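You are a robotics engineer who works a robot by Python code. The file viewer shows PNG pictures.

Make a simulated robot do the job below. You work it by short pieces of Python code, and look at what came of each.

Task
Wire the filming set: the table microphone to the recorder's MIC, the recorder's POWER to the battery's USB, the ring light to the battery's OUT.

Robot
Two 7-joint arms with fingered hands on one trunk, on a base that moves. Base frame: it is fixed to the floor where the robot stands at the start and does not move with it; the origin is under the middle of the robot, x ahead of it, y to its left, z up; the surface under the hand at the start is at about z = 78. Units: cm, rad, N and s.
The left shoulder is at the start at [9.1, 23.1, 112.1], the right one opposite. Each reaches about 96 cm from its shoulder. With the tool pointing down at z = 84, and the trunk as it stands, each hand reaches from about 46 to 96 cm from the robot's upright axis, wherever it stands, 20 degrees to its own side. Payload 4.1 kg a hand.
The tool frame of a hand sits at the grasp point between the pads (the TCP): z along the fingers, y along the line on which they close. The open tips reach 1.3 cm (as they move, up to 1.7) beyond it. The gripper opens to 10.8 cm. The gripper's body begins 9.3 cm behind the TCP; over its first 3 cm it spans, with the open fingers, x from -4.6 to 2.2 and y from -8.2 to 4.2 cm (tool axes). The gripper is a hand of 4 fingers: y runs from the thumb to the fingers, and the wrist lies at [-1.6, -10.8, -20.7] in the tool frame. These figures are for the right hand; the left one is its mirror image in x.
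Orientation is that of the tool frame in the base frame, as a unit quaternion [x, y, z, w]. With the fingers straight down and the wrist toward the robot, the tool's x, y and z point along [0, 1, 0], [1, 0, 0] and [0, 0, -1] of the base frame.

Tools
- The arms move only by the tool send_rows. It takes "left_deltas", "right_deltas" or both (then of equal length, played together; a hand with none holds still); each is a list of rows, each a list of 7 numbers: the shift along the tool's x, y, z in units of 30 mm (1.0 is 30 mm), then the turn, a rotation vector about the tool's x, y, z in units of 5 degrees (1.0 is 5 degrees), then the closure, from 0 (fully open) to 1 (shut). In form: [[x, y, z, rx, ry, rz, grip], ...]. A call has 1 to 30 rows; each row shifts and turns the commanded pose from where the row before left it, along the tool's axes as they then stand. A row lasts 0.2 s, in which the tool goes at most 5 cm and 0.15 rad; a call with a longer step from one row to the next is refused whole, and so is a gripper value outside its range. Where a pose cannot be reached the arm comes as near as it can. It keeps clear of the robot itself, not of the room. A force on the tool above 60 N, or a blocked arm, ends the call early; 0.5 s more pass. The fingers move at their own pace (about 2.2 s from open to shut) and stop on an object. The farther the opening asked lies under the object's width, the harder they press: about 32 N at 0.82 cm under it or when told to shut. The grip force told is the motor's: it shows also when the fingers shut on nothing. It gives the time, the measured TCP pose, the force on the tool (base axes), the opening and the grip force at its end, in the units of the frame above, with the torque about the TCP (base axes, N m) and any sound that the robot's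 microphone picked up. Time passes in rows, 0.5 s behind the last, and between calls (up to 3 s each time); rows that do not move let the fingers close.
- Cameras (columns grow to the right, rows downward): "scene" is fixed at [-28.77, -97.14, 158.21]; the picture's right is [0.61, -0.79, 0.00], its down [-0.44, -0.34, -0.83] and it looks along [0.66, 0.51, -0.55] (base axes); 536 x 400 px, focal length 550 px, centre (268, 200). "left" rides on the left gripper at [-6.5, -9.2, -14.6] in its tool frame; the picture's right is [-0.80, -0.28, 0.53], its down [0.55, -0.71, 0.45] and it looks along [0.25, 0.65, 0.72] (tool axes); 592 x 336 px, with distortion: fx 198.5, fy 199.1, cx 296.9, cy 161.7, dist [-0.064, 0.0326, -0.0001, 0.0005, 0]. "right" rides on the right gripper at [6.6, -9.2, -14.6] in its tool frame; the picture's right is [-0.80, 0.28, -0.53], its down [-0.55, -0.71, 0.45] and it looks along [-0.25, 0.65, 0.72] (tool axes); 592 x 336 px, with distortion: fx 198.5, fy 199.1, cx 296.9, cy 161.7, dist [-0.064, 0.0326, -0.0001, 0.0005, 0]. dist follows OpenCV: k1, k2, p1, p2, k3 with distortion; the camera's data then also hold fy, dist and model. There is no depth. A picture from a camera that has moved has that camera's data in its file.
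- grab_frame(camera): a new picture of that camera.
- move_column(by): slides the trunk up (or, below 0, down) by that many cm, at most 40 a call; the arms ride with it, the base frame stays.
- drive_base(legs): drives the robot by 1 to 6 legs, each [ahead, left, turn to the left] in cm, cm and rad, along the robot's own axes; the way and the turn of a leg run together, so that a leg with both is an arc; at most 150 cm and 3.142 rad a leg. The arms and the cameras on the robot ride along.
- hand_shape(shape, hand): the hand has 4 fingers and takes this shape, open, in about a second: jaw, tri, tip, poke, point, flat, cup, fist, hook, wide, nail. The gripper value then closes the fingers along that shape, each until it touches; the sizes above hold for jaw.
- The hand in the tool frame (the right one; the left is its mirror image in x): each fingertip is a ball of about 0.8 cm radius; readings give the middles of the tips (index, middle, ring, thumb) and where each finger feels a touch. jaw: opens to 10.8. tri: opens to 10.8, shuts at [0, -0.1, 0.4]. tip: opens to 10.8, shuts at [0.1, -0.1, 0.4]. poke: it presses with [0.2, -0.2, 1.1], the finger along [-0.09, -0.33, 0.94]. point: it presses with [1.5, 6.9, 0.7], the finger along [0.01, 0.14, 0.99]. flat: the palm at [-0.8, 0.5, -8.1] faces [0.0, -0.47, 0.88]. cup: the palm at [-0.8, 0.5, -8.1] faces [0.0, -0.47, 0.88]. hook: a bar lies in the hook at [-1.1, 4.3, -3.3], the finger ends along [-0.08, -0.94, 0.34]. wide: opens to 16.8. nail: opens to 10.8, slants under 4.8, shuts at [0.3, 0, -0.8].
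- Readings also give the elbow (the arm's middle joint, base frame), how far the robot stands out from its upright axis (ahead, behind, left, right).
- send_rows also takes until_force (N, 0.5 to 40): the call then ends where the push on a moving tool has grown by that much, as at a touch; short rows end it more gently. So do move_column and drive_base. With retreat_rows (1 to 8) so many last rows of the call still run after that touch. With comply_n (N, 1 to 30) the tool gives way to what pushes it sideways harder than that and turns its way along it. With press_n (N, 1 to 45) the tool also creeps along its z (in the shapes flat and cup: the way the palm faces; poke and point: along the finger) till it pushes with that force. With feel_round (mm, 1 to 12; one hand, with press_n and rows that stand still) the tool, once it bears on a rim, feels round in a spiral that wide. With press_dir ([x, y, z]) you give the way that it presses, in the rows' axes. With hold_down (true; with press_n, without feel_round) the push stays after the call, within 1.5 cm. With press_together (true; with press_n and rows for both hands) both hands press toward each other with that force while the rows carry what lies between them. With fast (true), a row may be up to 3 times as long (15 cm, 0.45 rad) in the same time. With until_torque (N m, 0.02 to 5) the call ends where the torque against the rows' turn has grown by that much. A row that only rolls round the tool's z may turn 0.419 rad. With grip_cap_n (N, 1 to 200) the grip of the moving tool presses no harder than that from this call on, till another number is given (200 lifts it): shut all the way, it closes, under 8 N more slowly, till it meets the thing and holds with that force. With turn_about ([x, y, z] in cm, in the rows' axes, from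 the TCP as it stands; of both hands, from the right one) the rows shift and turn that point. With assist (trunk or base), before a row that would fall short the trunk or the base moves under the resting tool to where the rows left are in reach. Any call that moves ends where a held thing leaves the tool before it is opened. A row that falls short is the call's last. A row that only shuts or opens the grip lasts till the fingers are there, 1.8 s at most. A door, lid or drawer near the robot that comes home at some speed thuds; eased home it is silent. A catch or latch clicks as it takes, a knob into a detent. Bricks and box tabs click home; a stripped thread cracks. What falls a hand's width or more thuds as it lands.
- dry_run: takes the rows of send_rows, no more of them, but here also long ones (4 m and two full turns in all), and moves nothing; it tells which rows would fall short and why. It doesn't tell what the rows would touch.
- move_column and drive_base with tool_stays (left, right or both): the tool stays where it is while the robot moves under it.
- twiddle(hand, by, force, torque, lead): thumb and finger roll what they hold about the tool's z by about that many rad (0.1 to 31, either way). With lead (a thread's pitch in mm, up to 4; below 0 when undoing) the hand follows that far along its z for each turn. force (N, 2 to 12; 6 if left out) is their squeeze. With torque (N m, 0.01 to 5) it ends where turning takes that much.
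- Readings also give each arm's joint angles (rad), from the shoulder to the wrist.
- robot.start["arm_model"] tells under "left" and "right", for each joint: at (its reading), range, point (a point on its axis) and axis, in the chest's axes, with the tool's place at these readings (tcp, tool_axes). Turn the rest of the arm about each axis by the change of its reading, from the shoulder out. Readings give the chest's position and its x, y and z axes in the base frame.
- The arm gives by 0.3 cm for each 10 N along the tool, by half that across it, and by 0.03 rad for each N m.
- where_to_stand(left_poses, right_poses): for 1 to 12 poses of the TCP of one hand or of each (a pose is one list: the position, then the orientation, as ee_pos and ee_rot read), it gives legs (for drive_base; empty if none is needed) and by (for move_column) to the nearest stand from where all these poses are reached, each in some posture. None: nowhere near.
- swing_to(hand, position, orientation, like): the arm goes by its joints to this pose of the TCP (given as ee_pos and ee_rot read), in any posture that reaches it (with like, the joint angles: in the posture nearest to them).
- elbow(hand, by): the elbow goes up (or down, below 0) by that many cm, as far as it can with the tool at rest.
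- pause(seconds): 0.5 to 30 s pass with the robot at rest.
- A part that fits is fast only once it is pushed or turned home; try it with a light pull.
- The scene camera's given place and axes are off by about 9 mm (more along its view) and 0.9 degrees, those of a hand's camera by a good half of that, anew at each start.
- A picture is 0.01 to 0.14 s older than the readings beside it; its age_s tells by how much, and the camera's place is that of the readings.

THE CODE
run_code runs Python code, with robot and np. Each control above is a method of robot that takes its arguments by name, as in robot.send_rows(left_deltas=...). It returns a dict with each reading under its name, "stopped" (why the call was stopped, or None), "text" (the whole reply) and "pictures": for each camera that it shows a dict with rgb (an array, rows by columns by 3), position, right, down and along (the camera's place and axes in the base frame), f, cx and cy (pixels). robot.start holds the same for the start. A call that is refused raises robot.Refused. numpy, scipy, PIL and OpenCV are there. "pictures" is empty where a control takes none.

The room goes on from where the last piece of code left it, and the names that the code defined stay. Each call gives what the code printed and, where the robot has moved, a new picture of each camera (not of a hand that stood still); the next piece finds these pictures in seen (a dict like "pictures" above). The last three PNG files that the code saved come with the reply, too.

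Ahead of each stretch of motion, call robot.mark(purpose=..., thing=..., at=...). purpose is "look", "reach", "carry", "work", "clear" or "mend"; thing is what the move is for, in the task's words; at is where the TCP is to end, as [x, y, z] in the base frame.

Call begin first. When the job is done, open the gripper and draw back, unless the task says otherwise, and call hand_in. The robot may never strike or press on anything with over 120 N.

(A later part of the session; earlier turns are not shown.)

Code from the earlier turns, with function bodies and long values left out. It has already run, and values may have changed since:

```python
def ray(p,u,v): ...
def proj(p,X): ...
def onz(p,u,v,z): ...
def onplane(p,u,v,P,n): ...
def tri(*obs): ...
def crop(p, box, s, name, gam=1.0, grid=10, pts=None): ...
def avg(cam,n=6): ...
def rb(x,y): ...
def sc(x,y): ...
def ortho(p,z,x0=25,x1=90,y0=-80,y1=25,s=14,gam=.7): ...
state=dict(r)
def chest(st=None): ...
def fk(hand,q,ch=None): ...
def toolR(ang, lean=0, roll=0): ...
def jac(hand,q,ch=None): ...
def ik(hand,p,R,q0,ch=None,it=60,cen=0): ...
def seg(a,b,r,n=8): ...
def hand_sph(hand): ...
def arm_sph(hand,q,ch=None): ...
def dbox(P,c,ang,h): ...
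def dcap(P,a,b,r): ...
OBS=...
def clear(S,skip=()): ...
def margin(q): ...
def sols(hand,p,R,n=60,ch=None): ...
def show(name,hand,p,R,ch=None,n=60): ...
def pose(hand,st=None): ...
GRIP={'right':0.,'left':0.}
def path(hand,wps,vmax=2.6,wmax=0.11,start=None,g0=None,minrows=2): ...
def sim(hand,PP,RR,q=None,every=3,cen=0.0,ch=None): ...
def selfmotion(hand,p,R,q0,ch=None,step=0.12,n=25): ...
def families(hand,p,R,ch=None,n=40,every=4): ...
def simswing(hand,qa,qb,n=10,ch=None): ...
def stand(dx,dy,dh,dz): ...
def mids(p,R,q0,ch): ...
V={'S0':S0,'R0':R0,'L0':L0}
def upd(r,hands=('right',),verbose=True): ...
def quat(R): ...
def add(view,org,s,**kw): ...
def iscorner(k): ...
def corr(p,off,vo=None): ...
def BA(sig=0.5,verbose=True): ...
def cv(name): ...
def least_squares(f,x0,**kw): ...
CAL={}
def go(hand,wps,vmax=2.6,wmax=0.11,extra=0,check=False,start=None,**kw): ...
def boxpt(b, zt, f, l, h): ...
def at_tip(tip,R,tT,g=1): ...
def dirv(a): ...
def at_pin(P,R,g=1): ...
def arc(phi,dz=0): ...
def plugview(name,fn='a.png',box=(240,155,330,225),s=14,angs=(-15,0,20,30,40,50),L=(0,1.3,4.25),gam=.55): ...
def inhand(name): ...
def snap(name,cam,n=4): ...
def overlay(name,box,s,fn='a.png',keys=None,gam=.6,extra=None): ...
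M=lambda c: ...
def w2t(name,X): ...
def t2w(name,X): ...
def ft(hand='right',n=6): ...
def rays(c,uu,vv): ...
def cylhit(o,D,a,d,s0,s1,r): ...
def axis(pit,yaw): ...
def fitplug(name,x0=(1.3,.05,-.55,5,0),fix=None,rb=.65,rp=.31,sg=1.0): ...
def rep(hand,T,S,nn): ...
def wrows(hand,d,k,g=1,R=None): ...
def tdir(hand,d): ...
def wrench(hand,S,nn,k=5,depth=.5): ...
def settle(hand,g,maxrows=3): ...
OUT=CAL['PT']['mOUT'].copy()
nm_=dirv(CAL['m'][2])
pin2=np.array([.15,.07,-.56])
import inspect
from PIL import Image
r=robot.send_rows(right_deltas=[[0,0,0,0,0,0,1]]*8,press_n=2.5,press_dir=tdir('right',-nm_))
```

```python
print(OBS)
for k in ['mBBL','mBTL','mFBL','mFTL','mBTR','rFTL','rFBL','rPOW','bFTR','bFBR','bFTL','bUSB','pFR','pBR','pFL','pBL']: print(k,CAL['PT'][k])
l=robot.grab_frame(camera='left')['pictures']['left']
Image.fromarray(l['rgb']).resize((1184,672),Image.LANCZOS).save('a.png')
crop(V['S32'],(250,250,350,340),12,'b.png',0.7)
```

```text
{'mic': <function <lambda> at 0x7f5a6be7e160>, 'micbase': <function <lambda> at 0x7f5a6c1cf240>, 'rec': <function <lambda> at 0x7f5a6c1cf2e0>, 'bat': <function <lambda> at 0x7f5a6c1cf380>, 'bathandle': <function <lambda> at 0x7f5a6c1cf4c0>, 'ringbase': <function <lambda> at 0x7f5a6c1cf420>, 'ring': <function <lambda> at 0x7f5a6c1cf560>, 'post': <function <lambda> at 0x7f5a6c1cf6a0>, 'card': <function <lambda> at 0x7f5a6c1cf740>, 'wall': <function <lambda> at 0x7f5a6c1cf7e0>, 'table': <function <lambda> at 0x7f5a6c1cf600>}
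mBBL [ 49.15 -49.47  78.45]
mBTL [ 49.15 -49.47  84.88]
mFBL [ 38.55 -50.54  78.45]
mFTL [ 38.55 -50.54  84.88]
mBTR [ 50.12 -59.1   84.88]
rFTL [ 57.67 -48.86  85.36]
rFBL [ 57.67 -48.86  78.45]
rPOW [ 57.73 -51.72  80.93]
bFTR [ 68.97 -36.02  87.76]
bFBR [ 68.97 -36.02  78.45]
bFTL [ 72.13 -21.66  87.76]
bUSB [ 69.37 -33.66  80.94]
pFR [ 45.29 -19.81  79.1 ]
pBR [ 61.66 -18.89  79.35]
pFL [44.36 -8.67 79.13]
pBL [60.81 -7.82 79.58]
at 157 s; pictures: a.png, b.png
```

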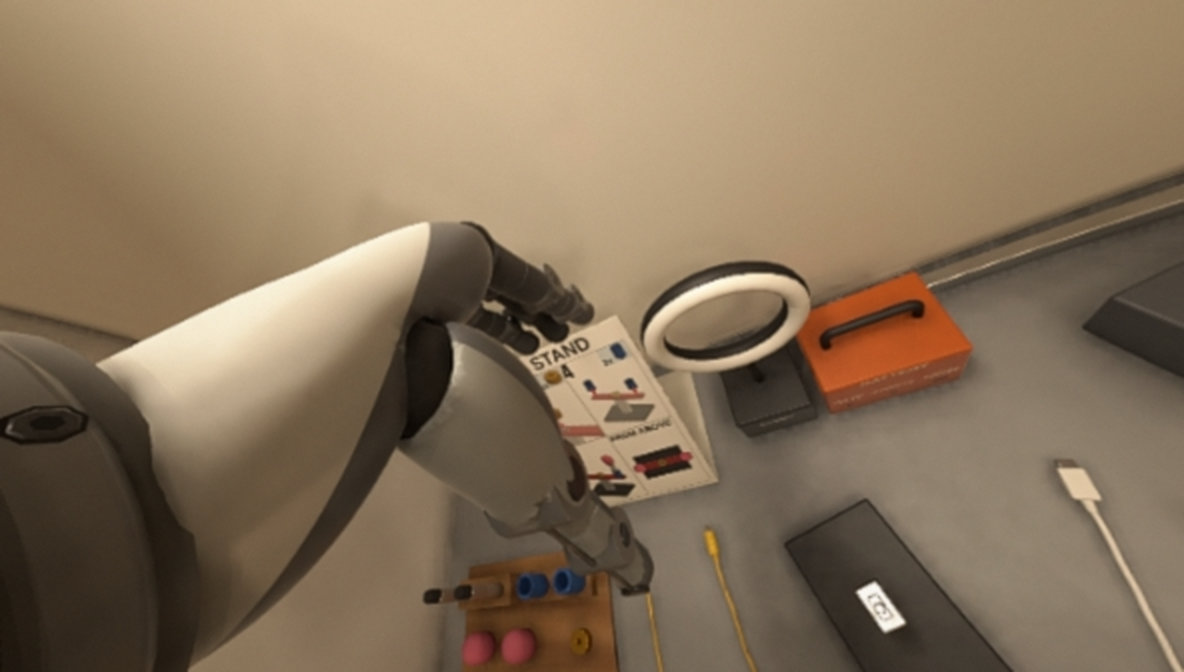

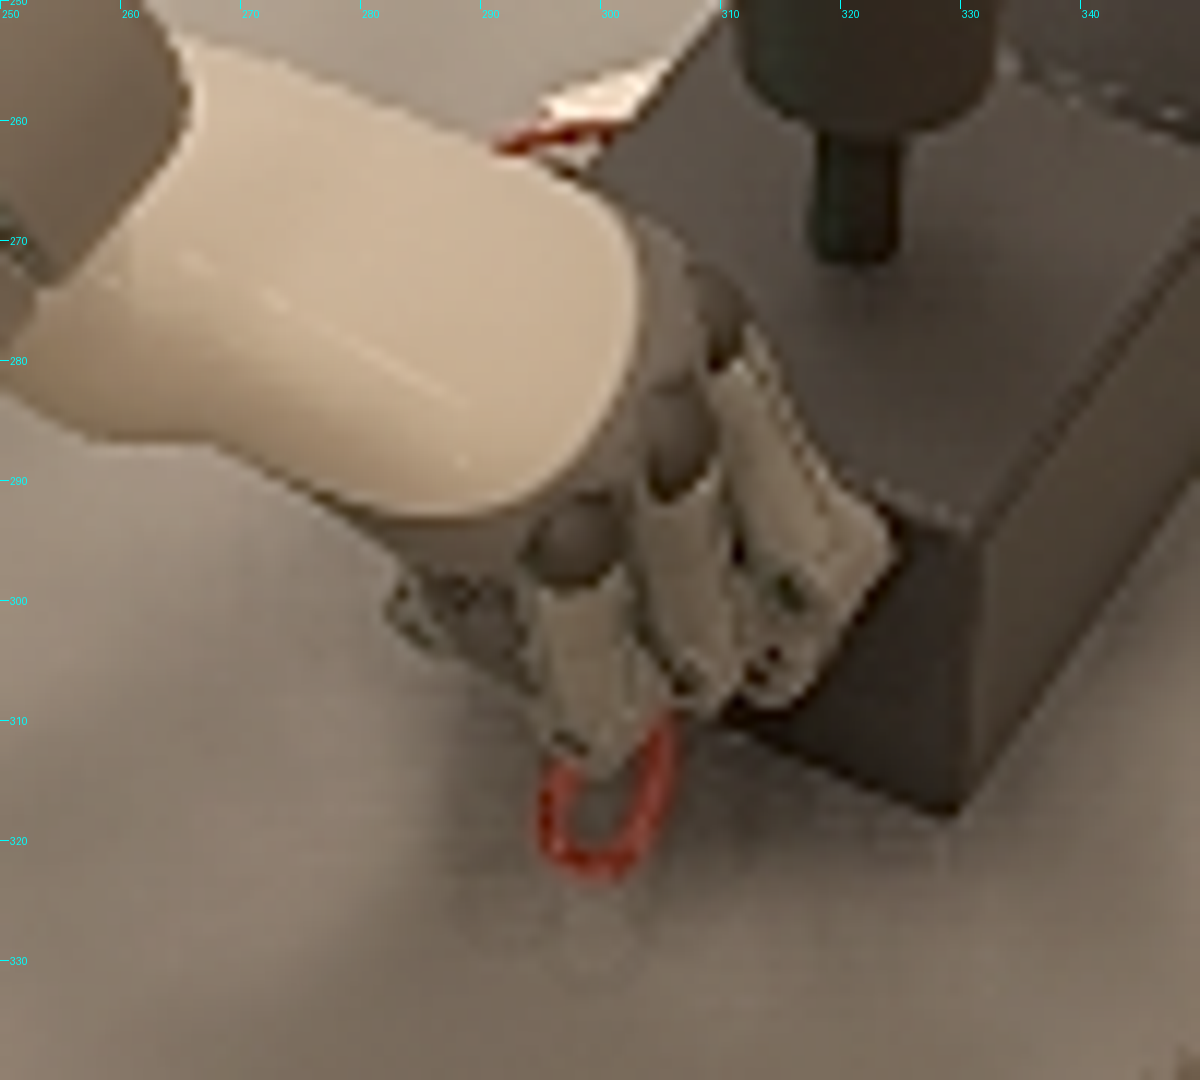

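```python
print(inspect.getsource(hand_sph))
Hs=hand_sph('right'); print(Hs.round(1))
from PIL import ImageDraw
def handover(name,box,s,fn,hand='right',pr=None,gam=.6,Hs=None):
    c=cv(name); Hs=hand_sph(hand) if Hs is None else Hs
    p,R=pr or pose(hand); X=Hs[:,:3]@R.T+p
    uv=proj(c,X); d=(X-c['position'])@c['along']
    crop(V[name],box,s,fn,gam); im=Image.open(fn).convert('RGB'); dr=ImageDraw.Draw(im)
    for (u,v),dd,r in zip(uv,d,Hs[:,3]):
        rr=r/dd*c['f']*s; x=(u+.5-box[0])*s; y=(v+.5-box[1])*s; dr.ellipse([x-rr,y-rr,x+rr,y+rr],outline=(0,255,0))
    im.save(fn)
handover('S32',(250,250,350,340),12,'a.png')
handover('R32',(260,80,460,270),6,'b.png')
```

```text
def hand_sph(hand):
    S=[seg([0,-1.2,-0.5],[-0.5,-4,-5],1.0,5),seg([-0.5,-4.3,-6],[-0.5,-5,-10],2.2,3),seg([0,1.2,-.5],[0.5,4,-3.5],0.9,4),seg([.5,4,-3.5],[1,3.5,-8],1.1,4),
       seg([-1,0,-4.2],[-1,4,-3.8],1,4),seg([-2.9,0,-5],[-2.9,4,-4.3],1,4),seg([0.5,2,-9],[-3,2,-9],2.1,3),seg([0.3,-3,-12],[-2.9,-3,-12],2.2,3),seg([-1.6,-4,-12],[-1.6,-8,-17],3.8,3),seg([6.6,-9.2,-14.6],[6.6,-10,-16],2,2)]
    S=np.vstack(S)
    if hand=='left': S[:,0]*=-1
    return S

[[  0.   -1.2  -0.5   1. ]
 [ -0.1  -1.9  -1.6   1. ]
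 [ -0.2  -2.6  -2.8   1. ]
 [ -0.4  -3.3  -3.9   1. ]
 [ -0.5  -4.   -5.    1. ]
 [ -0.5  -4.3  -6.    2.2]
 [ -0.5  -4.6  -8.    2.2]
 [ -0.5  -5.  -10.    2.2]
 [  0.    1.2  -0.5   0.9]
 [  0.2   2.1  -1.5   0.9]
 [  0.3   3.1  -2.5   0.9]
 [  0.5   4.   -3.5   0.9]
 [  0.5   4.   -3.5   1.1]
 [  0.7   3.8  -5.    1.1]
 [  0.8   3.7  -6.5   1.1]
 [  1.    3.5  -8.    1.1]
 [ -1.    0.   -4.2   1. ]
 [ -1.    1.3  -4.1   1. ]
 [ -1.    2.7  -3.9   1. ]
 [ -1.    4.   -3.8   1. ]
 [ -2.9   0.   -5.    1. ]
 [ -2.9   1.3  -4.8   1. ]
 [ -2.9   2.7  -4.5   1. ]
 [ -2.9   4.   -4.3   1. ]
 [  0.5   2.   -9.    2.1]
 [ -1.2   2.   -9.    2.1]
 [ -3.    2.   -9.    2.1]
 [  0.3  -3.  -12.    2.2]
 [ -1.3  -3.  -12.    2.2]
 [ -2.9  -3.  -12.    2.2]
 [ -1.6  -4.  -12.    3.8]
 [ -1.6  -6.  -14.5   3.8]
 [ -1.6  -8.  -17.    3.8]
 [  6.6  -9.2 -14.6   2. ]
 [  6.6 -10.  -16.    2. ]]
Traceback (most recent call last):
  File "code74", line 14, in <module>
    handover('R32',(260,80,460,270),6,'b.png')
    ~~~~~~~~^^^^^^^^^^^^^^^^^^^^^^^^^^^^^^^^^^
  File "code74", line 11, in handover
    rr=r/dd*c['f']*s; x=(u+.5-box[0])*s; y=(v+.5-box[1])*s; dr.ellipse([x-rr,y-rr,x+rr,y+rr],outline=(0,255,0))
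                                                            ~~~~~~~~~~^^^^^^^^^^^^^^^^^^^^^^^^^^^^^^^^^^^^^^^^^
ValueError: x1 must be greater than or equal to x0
at 157 s; pictures: a.png, b.png
```

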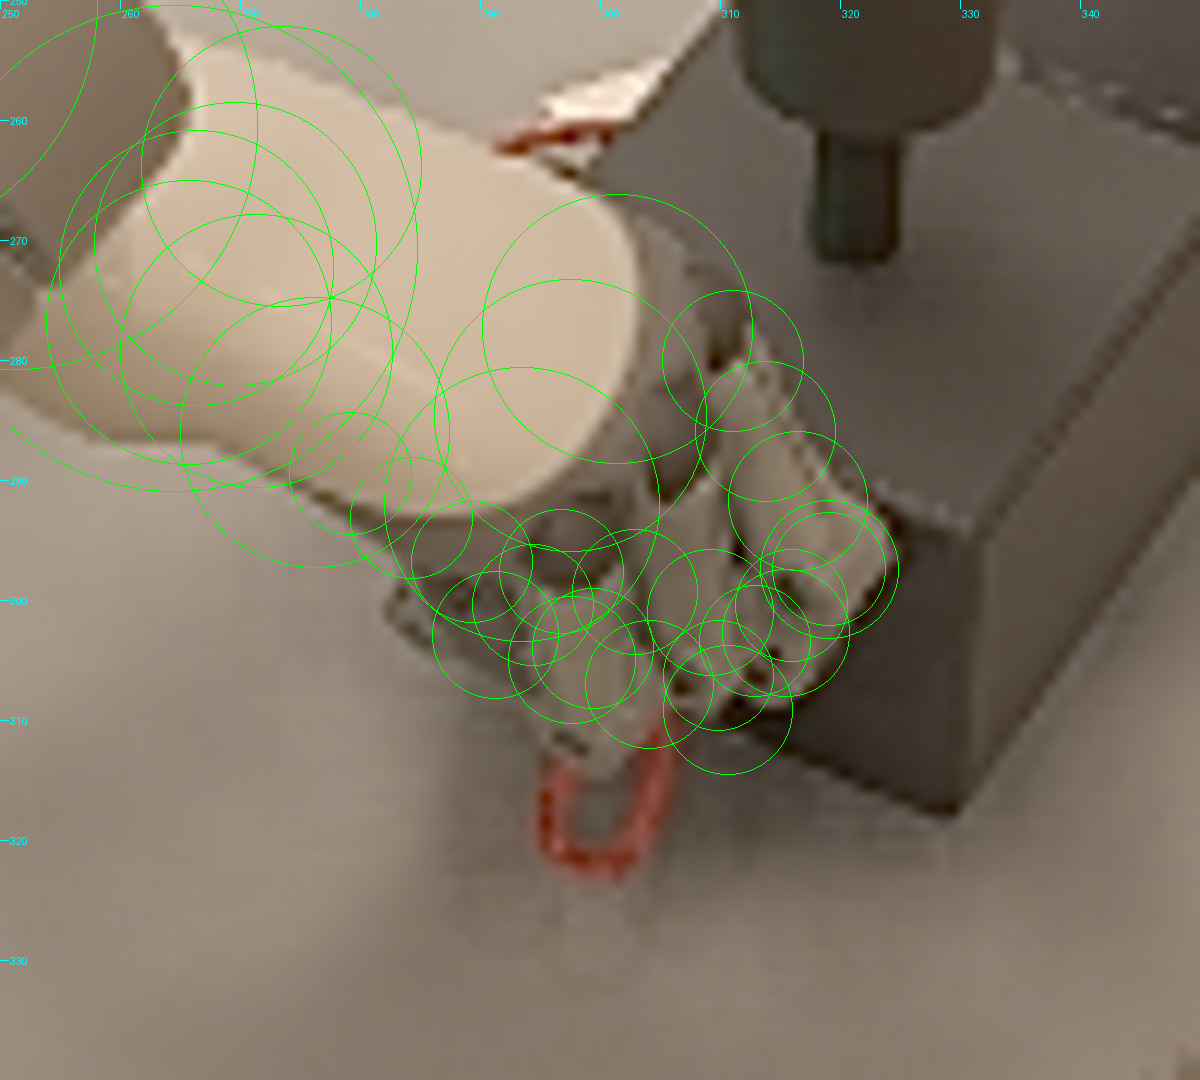

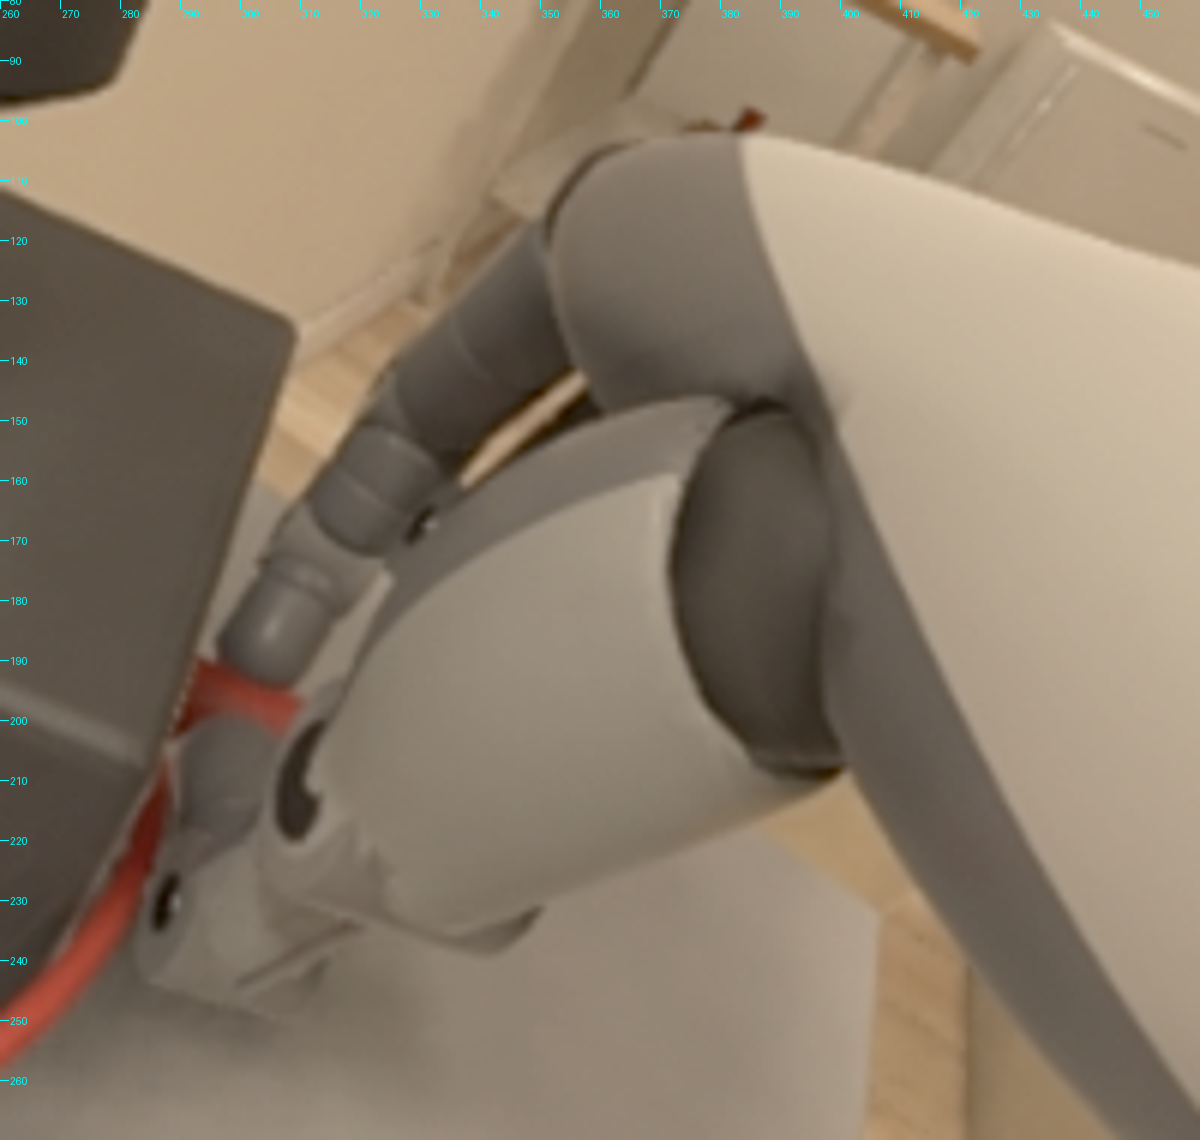

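```python
# where the mic base is now
c=cv('R32')
for nme,(u,v),z in [('FTL',(284,208.3),84.88),('BTL',(110.5,131),84.88),('FTR',(309.3,135),84.88)]:
    print(nme,onz(c,u,v,z),CAL['PT']['m'+nme])
if 'OBS0' not in globals(): OBS0=dict(OBS)
sh=np.array([0.45,0.05,0])
OBS['mic']=lambda X:OBS0['mic'](X-sh); OBS['micbase']=lambda X:OBS0['micbase'](X-sh)
WID={'right':1.0,'left':1.0}
def hand_sph(hand):
    w=WID[hand]; ty=w/2+0.7; ky=4.0+0.25*(w-1)
    S=[seg([0.1,-ty,-0.85],[0.2,-3.4-.4*(w-1),-1.6],0.85,4),seg([0.2,-3.4-.4*(w-1),-1.6],[-0.5,-4.2,-5],1.1,4),seg([-0.5,-4.3,-6],[-0.5,-5,-10],2.2,3),
       seg([0.28,ty,-.8],[0.55,ky,-3.7],0.82,6),seg([.55,ky,-3.7],[1,2.8,-8],.9,5),
       seg([-1,0,-4.2],[-1,3.1,-3.1],.85,4),seg([-1,3.1,-3.1],[-1,2.8,-8],.9,4),seg([-2.9,0,-4.6],[-2.9,2.6,-3.4],.85,4),seg([-2.9,2.6,-3.4],[-2.9,2.5,-8],.9,4),
       seg([0.5,2,-9],[-3,2,-9],2.0,3),seg([0.3,-3,-12],[-2.9,-3,-12],2.2,3),seg([-1.6,-4,-12],[-1.6,-8,-17],3.8,3),seg([6.6,-9.2,-14.6],[6.6,-10,-16],2,2)]
    S=np.vstack(S)
    if hand=='left': S[:,0]*=-1
    return S
handover('S32',(250,250,350,340),12,'a.png')
PC=np.array([51.68,-45.8,78.5]); pinT=np.array([0.15,0.07,-0.57])
for hd in(-24,-15,-8,0):
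  for w,off in((2.2,0.3),(4.4,1.4),(6,2.2)):
    WID['right']=w; R=toolR(hd,12,4); P=PC-off*np.array([np.sin(np.radians(hd)),-np.cos(np.radians(hd)),0]); p=P-R@pinT
    H=hand_sph('right'); H[:,:3]=H[:,:3]@R.T+p
    q,e=ik('right',p,R,state['right_joint angles'])
    print(hd,w,off,p,clear(H,('table',)),q,round(e,2))
WID['right']=1
```

```text
FTL [ 38.92 -50.57  84.88] [ 38.55 -50.54  84.88]
BTL [ 49.39 -49.52  84.88] [ 49.15 -49.47  84.88]
FTR [ 39.91 -59.85  84.88] [ 39.52 -60.17  84.88]
-24 2.2 0.3 [ 51.82 -45.41  77.92] ('micbase', -0.9) [ 0.34  0.87 -0.79  1.8   0.47 -1.89  2.8 ] 0.0
-24 4.4 1.4 [ 52.27 -44.41  77.92] ('micbase', -0.5) [ 0.35  0.85 -0.79  1.79  0.46 -1.9   2.81] 0.0
-24 6 2.2 [ 52.59 -43.68  77.92] ('micbase', -0.1) [ 0.36  0.83 -0.79  1.79  0.45 -1.92  2.81] 0.0
-15 2.2 0.3 [ 51.76 -45.4   77.92] ('micbase', -0.3) [ 0.32  0.93 -0.83  1.85  0.43 -1.8   2.71] 0.01
-15 4.4 1.4 [ 52.04 -44.33  77.92] ('micbase', -0.1) [ 0.33  0.9  -0.84  1.84  0.42 -1.82  2.72] 0.01
-15 6 2.2 [ 52.25 -43.56  77.92] ('micbase', 0.1) [ 0.34  0.89 -0.84  1.84  0.41 -1.84  2.72] 0.01
-8 2.2 0.3 [ 51.71 -45.39  77.92] ('micbase', 0.0) [ 0.31  0.97 -0.87  1.88  0.4  -1.72  2.64] 0.0
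-8 4.4 1.4 [ 51.86 -44.3   77.92] ('micbase', 0.3) [ 0.32  0.95 -0.87  1.88  0.39 -1.75  2.65] 0.0
-8 6 2.2 [ 51.97 -43.51  77.92] ('micbase', 0.4) [ 0.32  0.93 -0.87  1.88  0.38 -1.76  2.65] 0.0
0 2.2 0.3 [ 51.65 -45.39  77.92] ('micbase', -0.3) [ 0.3   1.02 -0.9   1.91  0.36 -1.63  2.56] 0.0
0 4.4 1.4 [ 51.65 -44.29  77.92] ('micbase', 0.7) [ 0.3   1.   -0.9   1.91  0.35 -1.65  2.57] 0.0
0 6 2.2 [ 51.65 -43.49  77.92] ('micbase', 0.8) [ 0.31  0.98 -0.91  1.92  0.35 -1.67  2.57] 0.0
at 157 s; pictures: a.png
```

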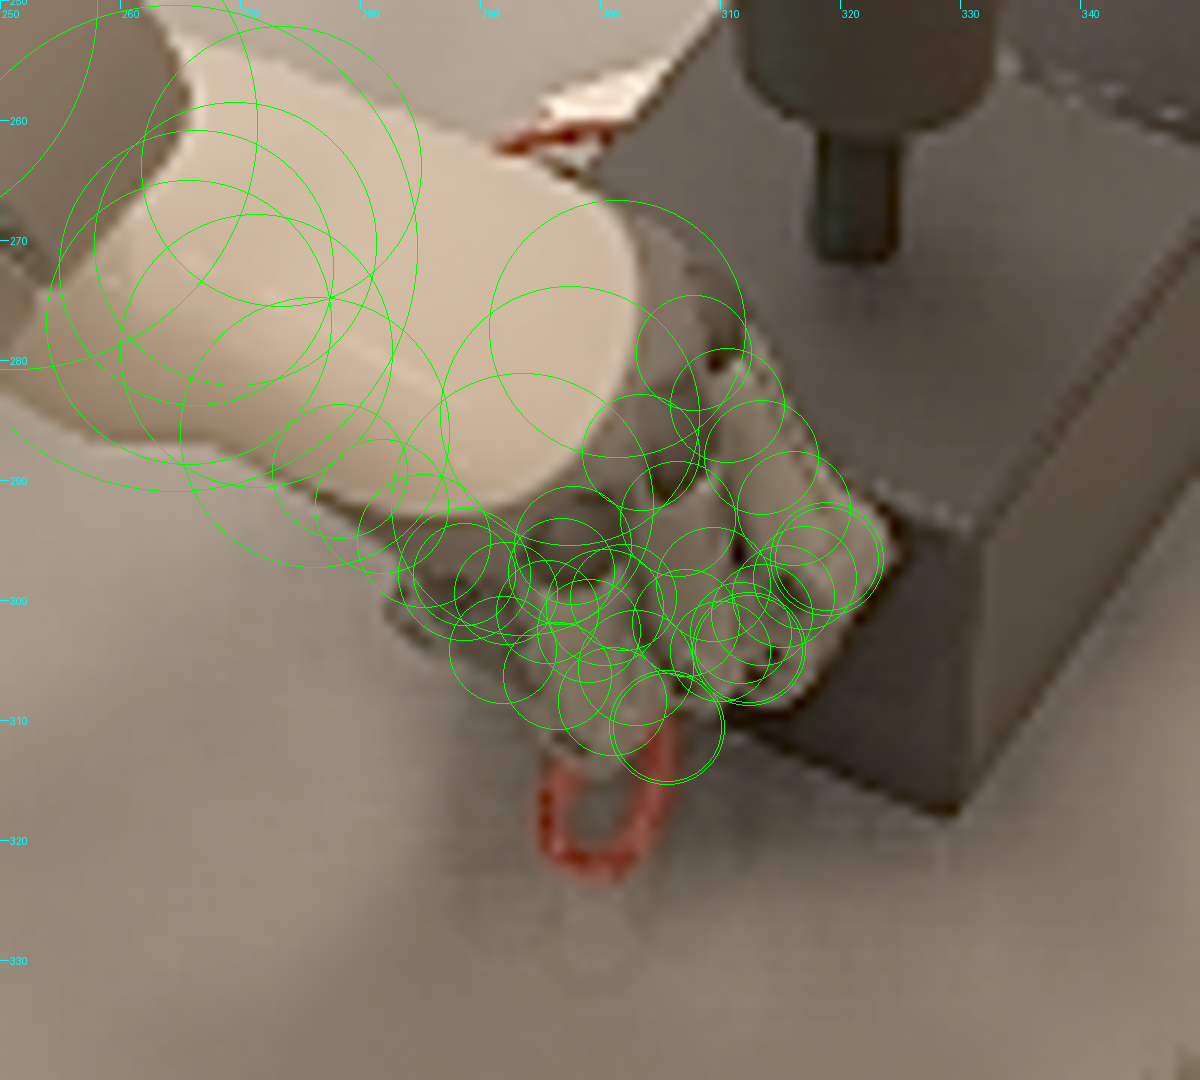

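```python
def hand_sph(hand):
    w=WID[hand]; ty=w/2+0.7; ky=4.05+0.25*(w-1)
    S=[seg([0.1,-ty,-0.85],[0.2,-3.4-.4*(w-1),-1.6],0.85,4),seg([0.2,-3.4-.4*(w-1),-1.6],[-0.5,-4.2,-5],1.1,4),seg([-0.5,-4.3,-6],[-0.5,-5,-10],2.2,3),
       seg([0.28,ty,-.8],[0.55,ky,-3.7],0.82,6),seg([.55,ky,-3.7],[1,2.8,-8],.9,5),
       seg([-1,-.8,-4.2],[-1,1.9,-3.2],.85,4),seg([-1,1.9,-3.2],[-1,2.8,-8],.9,4),seg([-2.9,-1,-4.6],[-2.9,1.3,-3.4],.85,4),seg([-2.9,1.3,-3.4],[-2.9,2.5,-8],.9,4),
       seg([0.5,2,-9],[-3,2,-9],2.0,3),seg([0.3,-3,-12],[-2.9,-3,-12],2.2,3),seg([-1.6,-4,-12],[-1.6,-8,-17],3.8,3),seg([6.6,-9.2,-14.6],[6.6,-10,-16],2,2)]
    S=np.vstack(S)
    if hand=='left': S[:,0]*=-1
    return S
sh[:]=[0.35,0,0]
def rightv(hd): return np.array([np.sin(np.radians(hd)),-np.cos(np.radians(hd)),0])
for hd in(-18,-12,-8):
  for w,off in((2.6,0.5),(4.4,1.4)):
    WID['right']=w; R=toolR(hd,13,4); P=PC-0.15*dirv(-24)-off*rightv(hd); p=P-R@pinT
    H=hand_sph('right'); H[:,:3]=H[:,:3]@R.T+p
    print(hd,w,off,p,clear(H,('table',)))
WID['right']=3
p0,R0=pose('right')
Rc=toolR(-10,13,5); Ph=PC-0.15*dirv(-24)-1.4*rightv(-10)
wps=[(p0+[-0.9,0.3,2.6],R0,0.76),(np.array([36.5,-51.0,86.5]),toolR(2,15,-10),0.7),(np.array([42,-44.0,87]),toolR(-4,14,-3),0.62),at_pin(Ph+[0,0.3,4.6],Rc,0.57)]
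GRIP['right']=0.76
q=go('right',wps,check=True)
GRIP['right']=1
```

```text
-18 2.6 0.5 [ 51.71 -45.15  77.92] ('micbase', -0.6)
-18 4.4 1.4 [ 51.99 -44.3   77.92] ('micbase', -0.3)
-12 2.6 0.5 [ 51.65 -45.14  77.92] ('micbase', -0.2)
-12 4.4 1.4 [ 51.84 -44.26  77.92] ('micbase', -0.0)
-8 2.6 0.5 [ 51.61 -45.13  77.92] ('micbase', 0.0)
-8 4.4 1.4 [ 51.74 -44.24  77.92] ('micbase', 0.2)
3 [ 36.8 -54.8  84.1] [-0.06  1.38 -0.95  2.23 -0.   -1.65  2.75] 0.0 ('mic', 11.5) ('micbase', 1.4) [  8. -61. 117.]
6 [ 37.2 -48.7  86.7] [ 0.01  1.3  -0.91  2.38  0.14 -1.87  2.75] 0.0 ('mic', 14.5) ('micbase', 2.5) [  9. -60. 114.]
9 [ 42.1 -44.   87. ] [ 0.17  1.13 -0.86  2.34  0.3  -2.    2.74] 0.0 ('mic', 15.0) ('mic', 3.9) [ 14. -57. 109.]
12 [ 47.8 -43.9  85. ] [ 0.26  1.05 -0.81  2.16  0.41 -1.92  2.71] 0.0 ('mic', 12.4) ('micbase', 2.3) [ 18. -56. 108.]
15 [ 51.8 -43.9  82.5] [ 0.33  0.99 -0.81  1.99  0.45 -1.84  2.68] 0.0 ('mic', 10.3) ('micbase', 0.6) [ 20. -54. 106.]
at 157 s; pictures: none, as the robot has not moved
```

```python
robot.mark(purpose='clear',thing="red plug in the microphone's OUT",at=list(map(float,wps[0][0])))
r=robot.send_rows(right_deltas=[[0,0,0,0,0,0,0.78]]); upd(r,verbose=False); GRIP['right']=0.78
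print(r['right_width'],r['right_contact_force'],r.get('right_touch'))
robot.mark(purpose='reach',thing="white cable's USB-C plug",at=list(map(float,wps[-1][0])))
go('right',wps)
snap('R33','right',4); snap('S33','scene',4)
ortho(cv('R33'),78.7,44,60,-54,-38,60,0.9).save('a.png')
crop(V['S33'],(260,230,380,340),9,'b.png',0.7)
```

```text
2.52 [-0.1, 0.0, 0.4] None
t 161.3 stopped: None
right pos [ 51.93 -44.05  82.46] head -11.1 x [ 0.96 -0.19  0.23] z [ 0.24  0.05 -0.97] F [2.5, -0.4, -0.6] T [0.05, 0.04, 0.12] w 4.7 ff 0.0
   q [ 0.3   0.96 -0.76  2.    0.42 -1.87  2.64] ('mic', 10.7) ('micbase', 0.6) elbow [19.23, -53.36, 105.09] tips [0.08, 3.21, -0.75] [-0.19, -3.1, -0.97]
   | right_touch: [[-0.64, 5.4, -3.35], -, -, -]
   | right joints allow a turn about the tool's z of: [0.349, -6.283]
at 161 s; pictures: scene, right, a.png, b.png
```

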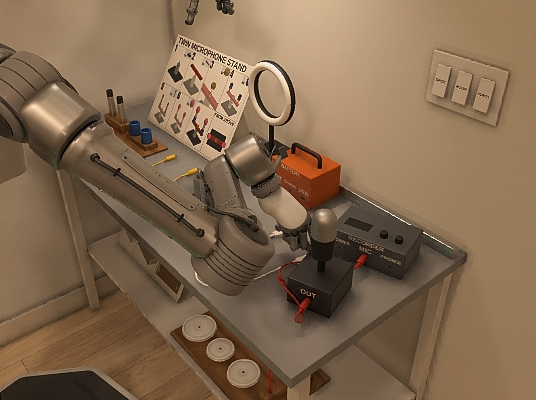

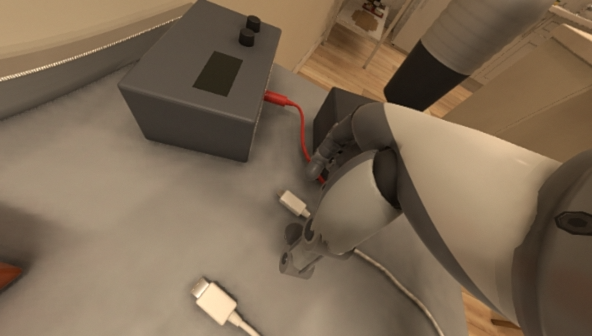

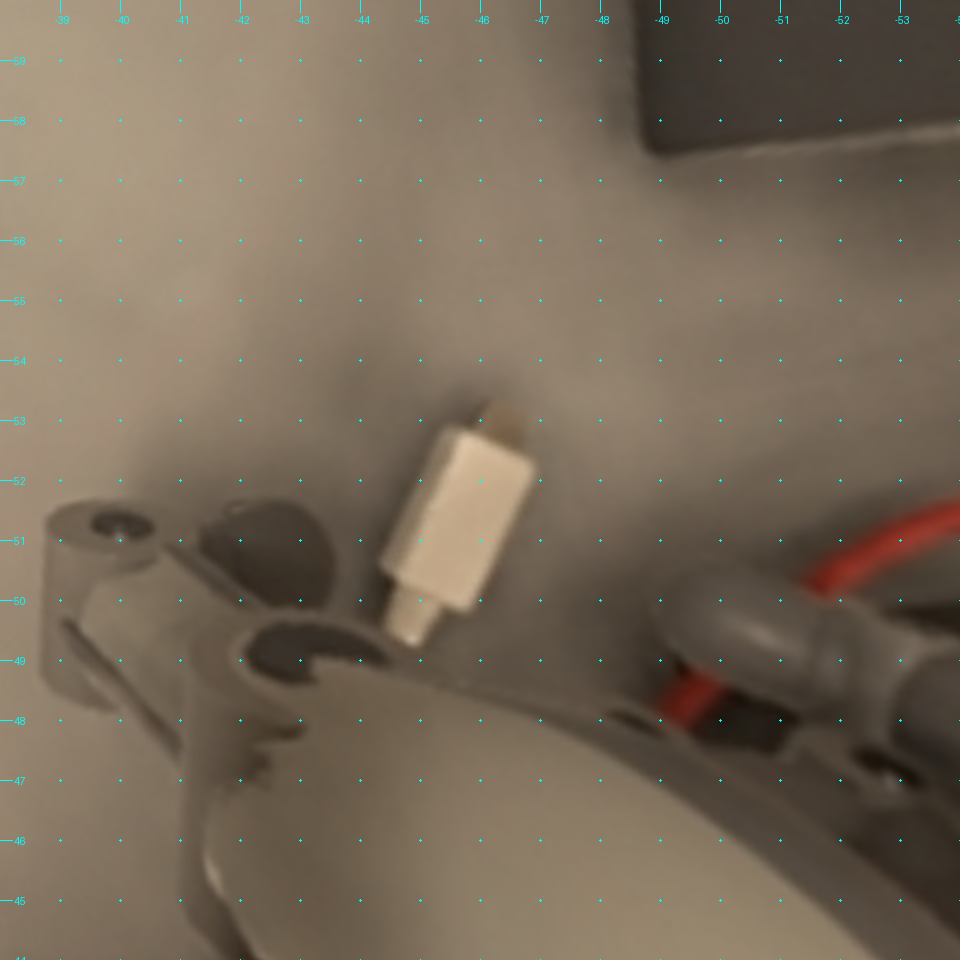

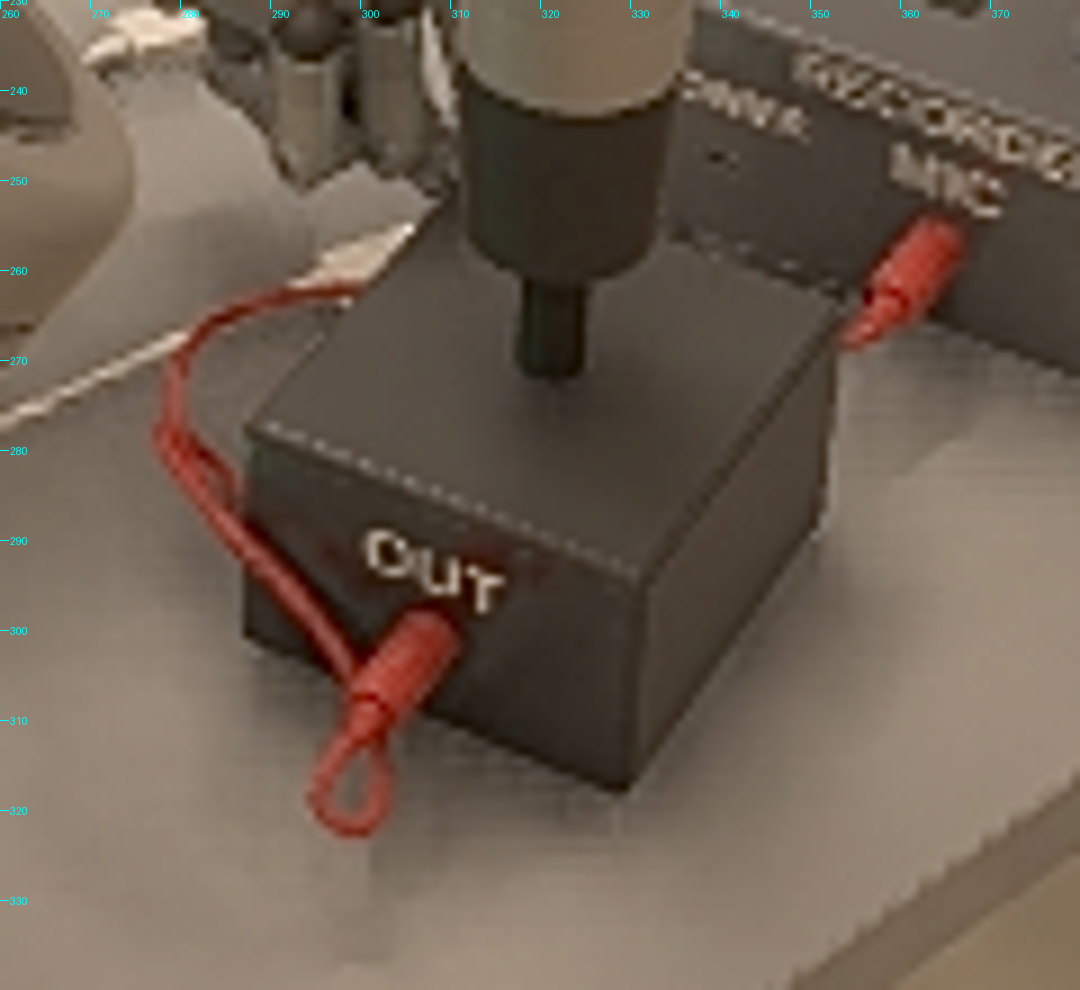

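```python
crop(V['R33'],(270,180,325,230),20,'a.png',1.0)
crop(V['R33'],(180,265,265,336),14,'b.png',1.0)
print(cv('R32')['position'],cv('R33')['position'])
```

```text
[ 39.02 -43.1   93.46] [ 56.05 -37.37  98.49]
at 161 s; pictures: a.png, b.png
```

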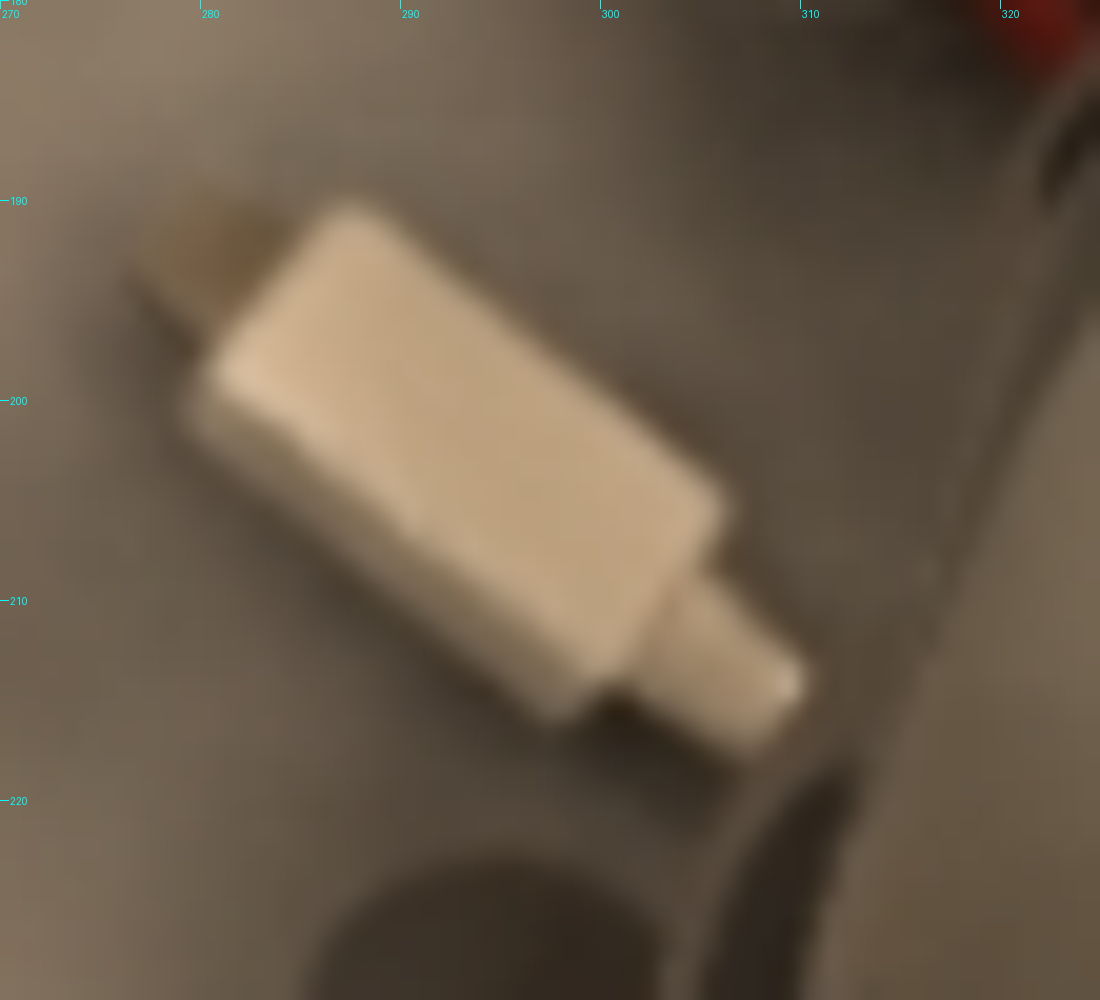

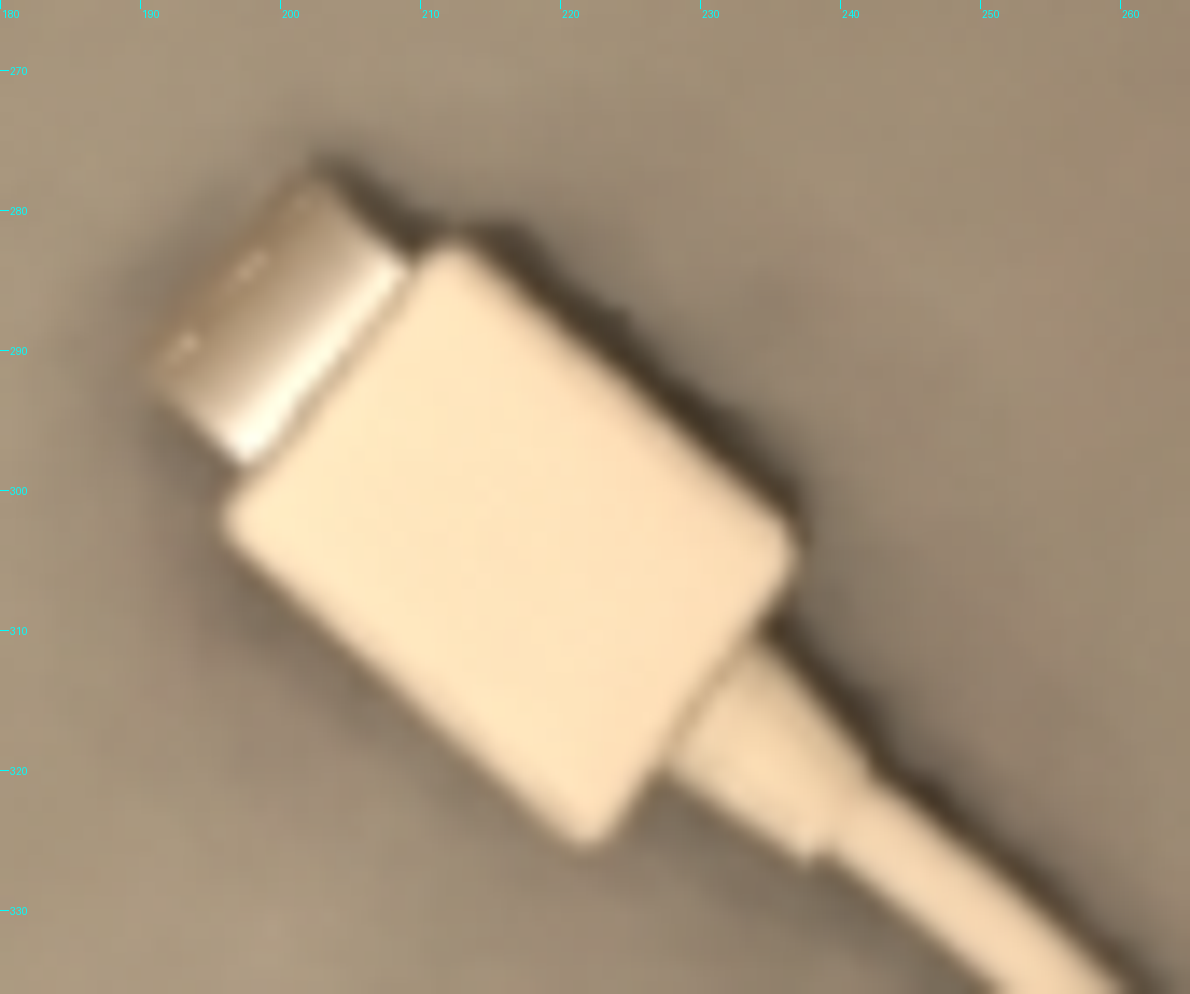

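```python
a,b=cv('R32'),cv('R33')
print(tri((a,38.5,203.5),(b,287.6,189.5)))
print(tri((a,47.5,238),(b,306.8,205)))
print(tri((a,27,264),(b,308.6,215.6)))
for z in (78.8,):
    C=np.array([onz(b,u,v,z) for u,v in [(280.3,198.5),(287.6,189.5),(306.8,205),(300,214.5)]]); print(C,C.mean(0),np.linalg.norm(C-np.roll(C,1,0),axis=1)); d=C[0]+C[1]-C[2]-C[3]; print(np.degrees(np.arctan2(d[1],d[0])))
for z in (78.9,):
    C=np.array([onz(b,u,v,z) for u,v in [(194.8,302.3),(212.3,281),(238,303.7),(222,326.8)]]); print(C,C.mean(0),np.linalg.norm(C-np.roll(C,1,0),axis=1)); d=C[0]+C[1]-C[2]-C[3]; print(np.degrees(np.arctan2(d[1],d[0])))
print([onz(b,u,v,78.7) for u,v in [(190,292),(202.5,276.8),(197.5,298.3),(209.3,284)]])
```

```text
(array([ 52.31, -46.83,  79.08]), [0.03, 0.03])
(array([ 49.89, -45.7 ,  79.04]), [0.03, 0.03])
(array([ 49.41, -44.7 ,  78.66]), [0.0, 0.0])
[[ 52.84 -45.68  78.8 ]
 [ 52.25 -46.94  78.8 ]
 [ 49.81 -45.77  78.8 ]
 [ 50.42 -44.53  78.8 ]] [ 51.33 -45.73  78.8 ] [2.69 1.39 2.71 1.38]
-25.5678044178682
[[ 57.65 -35.63  78.9 ]
 [ 56.91 -37.18  78.9 ]
 [ 54.45 -36.    78.9 ]
 [ 55.18 -34.46  78.9 ]] [ 56.05 -35.82  78.9 ] [2.74 1.72 2.73 1.71]
-25.391690536116307
[array([ 58.28, -36.19,  78.7 ]), array([ 57.77, -37.33,  78.7 ]), array([ 57.58, -35.88,  78.7 ]), array([ 57.07, -36.94,  78.7 ])]
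at 161 s; pictures: none, as the robot has not moved
```

```python
for nme,fn in (('R32','a.png'),('R27','b.png')):
    u,v=proj(cv(nme),np.array([CAL['PT']['rPOW']]))[0]; print(u,v)
    overlay(nme,(int(u)-25,int(v)-18,int(u)+25,int(v)+18),20,fn,gam=.5)
for k in V:
    if k[0]=='R':
        c=cv(k); X=CAL['PT']['rPOW']; d=X-c['position']; u,v=proj(c,X[None])[0]
        X2=CAL['PT']['bUSB']; d2=X2-c['position']; u2,v2=proj(c,X2[None])[0]
        print(k,c['position'].round(1),'POW %.0f %.0f d %.0f ang %.0f'%(u,v,np.linalg.norm(d),np.degrees(np.arccos(d@dirv(3.65)/np.linalg.norm(d)))),' USB %.0f %.0f d %.0f ang %.0f'%(u2,v2,np.linalg.norm(d2),np.degrees(np.arccos(d2@dirv(-12.4)/np.linalg.norm(d2)))), 'v'+k in CAL)
```

```text
58.95614006733612 113.43366533830783
11.717887857034725 94.95778063656411
R0 [ 35. -44. 121.] POW 260 189 d 47 ang 62  USB 218 114 d 54 ang 54 True
R1 [ 35.  -44.1 139. ] POW 237 209 d 63 ang 69  USB 205 149 d 68 ang 63 True
R2 [ 35.5 -39.5 113.2] POW 309 369 d 41 ang 59  USB 363 248 d 47 ang 47 True
R3 [ 36.2 -42.   98.1] POW 403 451 d 29 ang 44  USB 437 241 d 38 ang 37 True
R4 [ 36.2 -42.   94. ] POW 479 535 d 27 ang 39  USB 468 238 d 37 ang 33 True
R5 [ 36.2 -42.2  93.3] POW 498 553 d 27 ang 38  USB 474 237 d 36 ang 33 False
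R6 [ 35.9 -42.   99.6] POW 386 429 d 30 ang 46  USB 427 241 d 39 ang 38 False
R7 [ 59.6 -34.3 108.5] POW 259 180 d 33 ang 95  USB 60 234 d 29 ang 71 True
R8 [ 61.7 -47.5 100.5] POW 204 240 d 20 ang 102  USB -3412952 1739099 d 25 ang 80 True
R9 [ 61.1 -48.6  94.2] POW 216 241 d 14 ang 105  USB 49745 -24115 d 22 ang 77 False
R10 [ 65.7 -41.8 101.5] POW 244 206 d 24 ang 111  USB -2368 1448 d 22 ang 85 False
R11 [ 63.8 -42.1  97.9] POW 247 192 d 20 ang 109  USB -57124 22451 d 20 ang 79 True
R12 [ 61.7 -42.5  94.6] POW 251 174 d 17 ang 105  USB -9021440764 2662513044 d 18 ang 72 True
R13 [ 61.8 -48.3  93.8] POW 216 238 d 14 ang 108  USB 16171 -7398 d 21 ang 78 True
R14 [ 61.8 -48.3  93.8] POW 215 238 d 14 ang 108  USB 16108 -7385 d 21 ang 78 False
R15 [ 60.2 -48.4  95.7] POW 216 244 d 15 ang 100  USB 3487806 -1714759 d 23 ang 75 True
R16 [ 60.8 -48.6  95.2] POW 225 251 d 15 ang 103  USB 1331063 -698643 d 22 ang 77 False
R17 [ 59.8 -49.   95.1] POW 232 256 d 15 ang 99  USB 11590924 -7154048 d 23 ang 75 False
R18 [ 59.7 -48.8  95.3] POW 236 257 d 15 ang 98  USB 79042540 -50734244 d 23 ang 74 True
R19 [ 60.6 -48.7  95.5] POW 248 262 d 15 ang 102  USB 721991732 -503452904 d 23 ang 76 False
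R20 [ 61.2 -48.7  95.6] POW 261 267 d 15 ang 104  USB 10176152071413 -7727996132800 d 23 ang 78 False
R22 [ 38.7 -26.6 100.6] POW 466 219 d 37 ang 62  USB 371 108 d 37 ang 32 True
R23 [ 38.9 -26.1  94.8] POW 535 218 d 35 ang 60  USB 408 82 d 34 ang 24 True
R24 [ 38.9 -26.4  94.6] POW 534 215 d 34 ang 60  USB 407 79 d 34 ang 24 False
R25 [ 28.5 -32.3 101.1] POW 291 113 d 40 ang 46  USB 186 69 d 46 ang 28 True
R26 [ 34.8 -43.2  93.3] POW -5 82 d 27 ang 35  USB -2187920053 -125009917 d 38 ang 33 True
R27 [ 36.2 -43.5  93.4] POW 12 95 d 26 ang 37  USB -7370212984 -248478557 d 37 ang 35 False
R28 [ 38.  -43.1  93.4] POW 44 105 d 25 ang 40  USB -1999579407 -35073477 d 35 ang 35 False
R29 [ 38.  -43.1  93.4] POW 44 105 d 25 ang 40  USB -1897872160 -32736841 d 35 ang 35 False
R30 [ 38.5 -43.1  93.5] POW 51 109 d 25 ang 41  USB -1307459601 -13879888 d 35 ang 36 False
R31 [ 39.2 -43.   93.4] POW 59 113 d 24 ang 42  USB -1722437969 -6570016 d 34 ang 36 False
R32 [ 39.  -43.1  93.5] POW 59 113 d 24 ang 41  USB -682051613 -880321 d 34 ang 36 False
R33 [ 56.  -37.4  98.5] POW 254 130 d 23 ang 88  USB -185 367 d 22 ang 57 False
at 161 s; pictures: a.png, b.png
```

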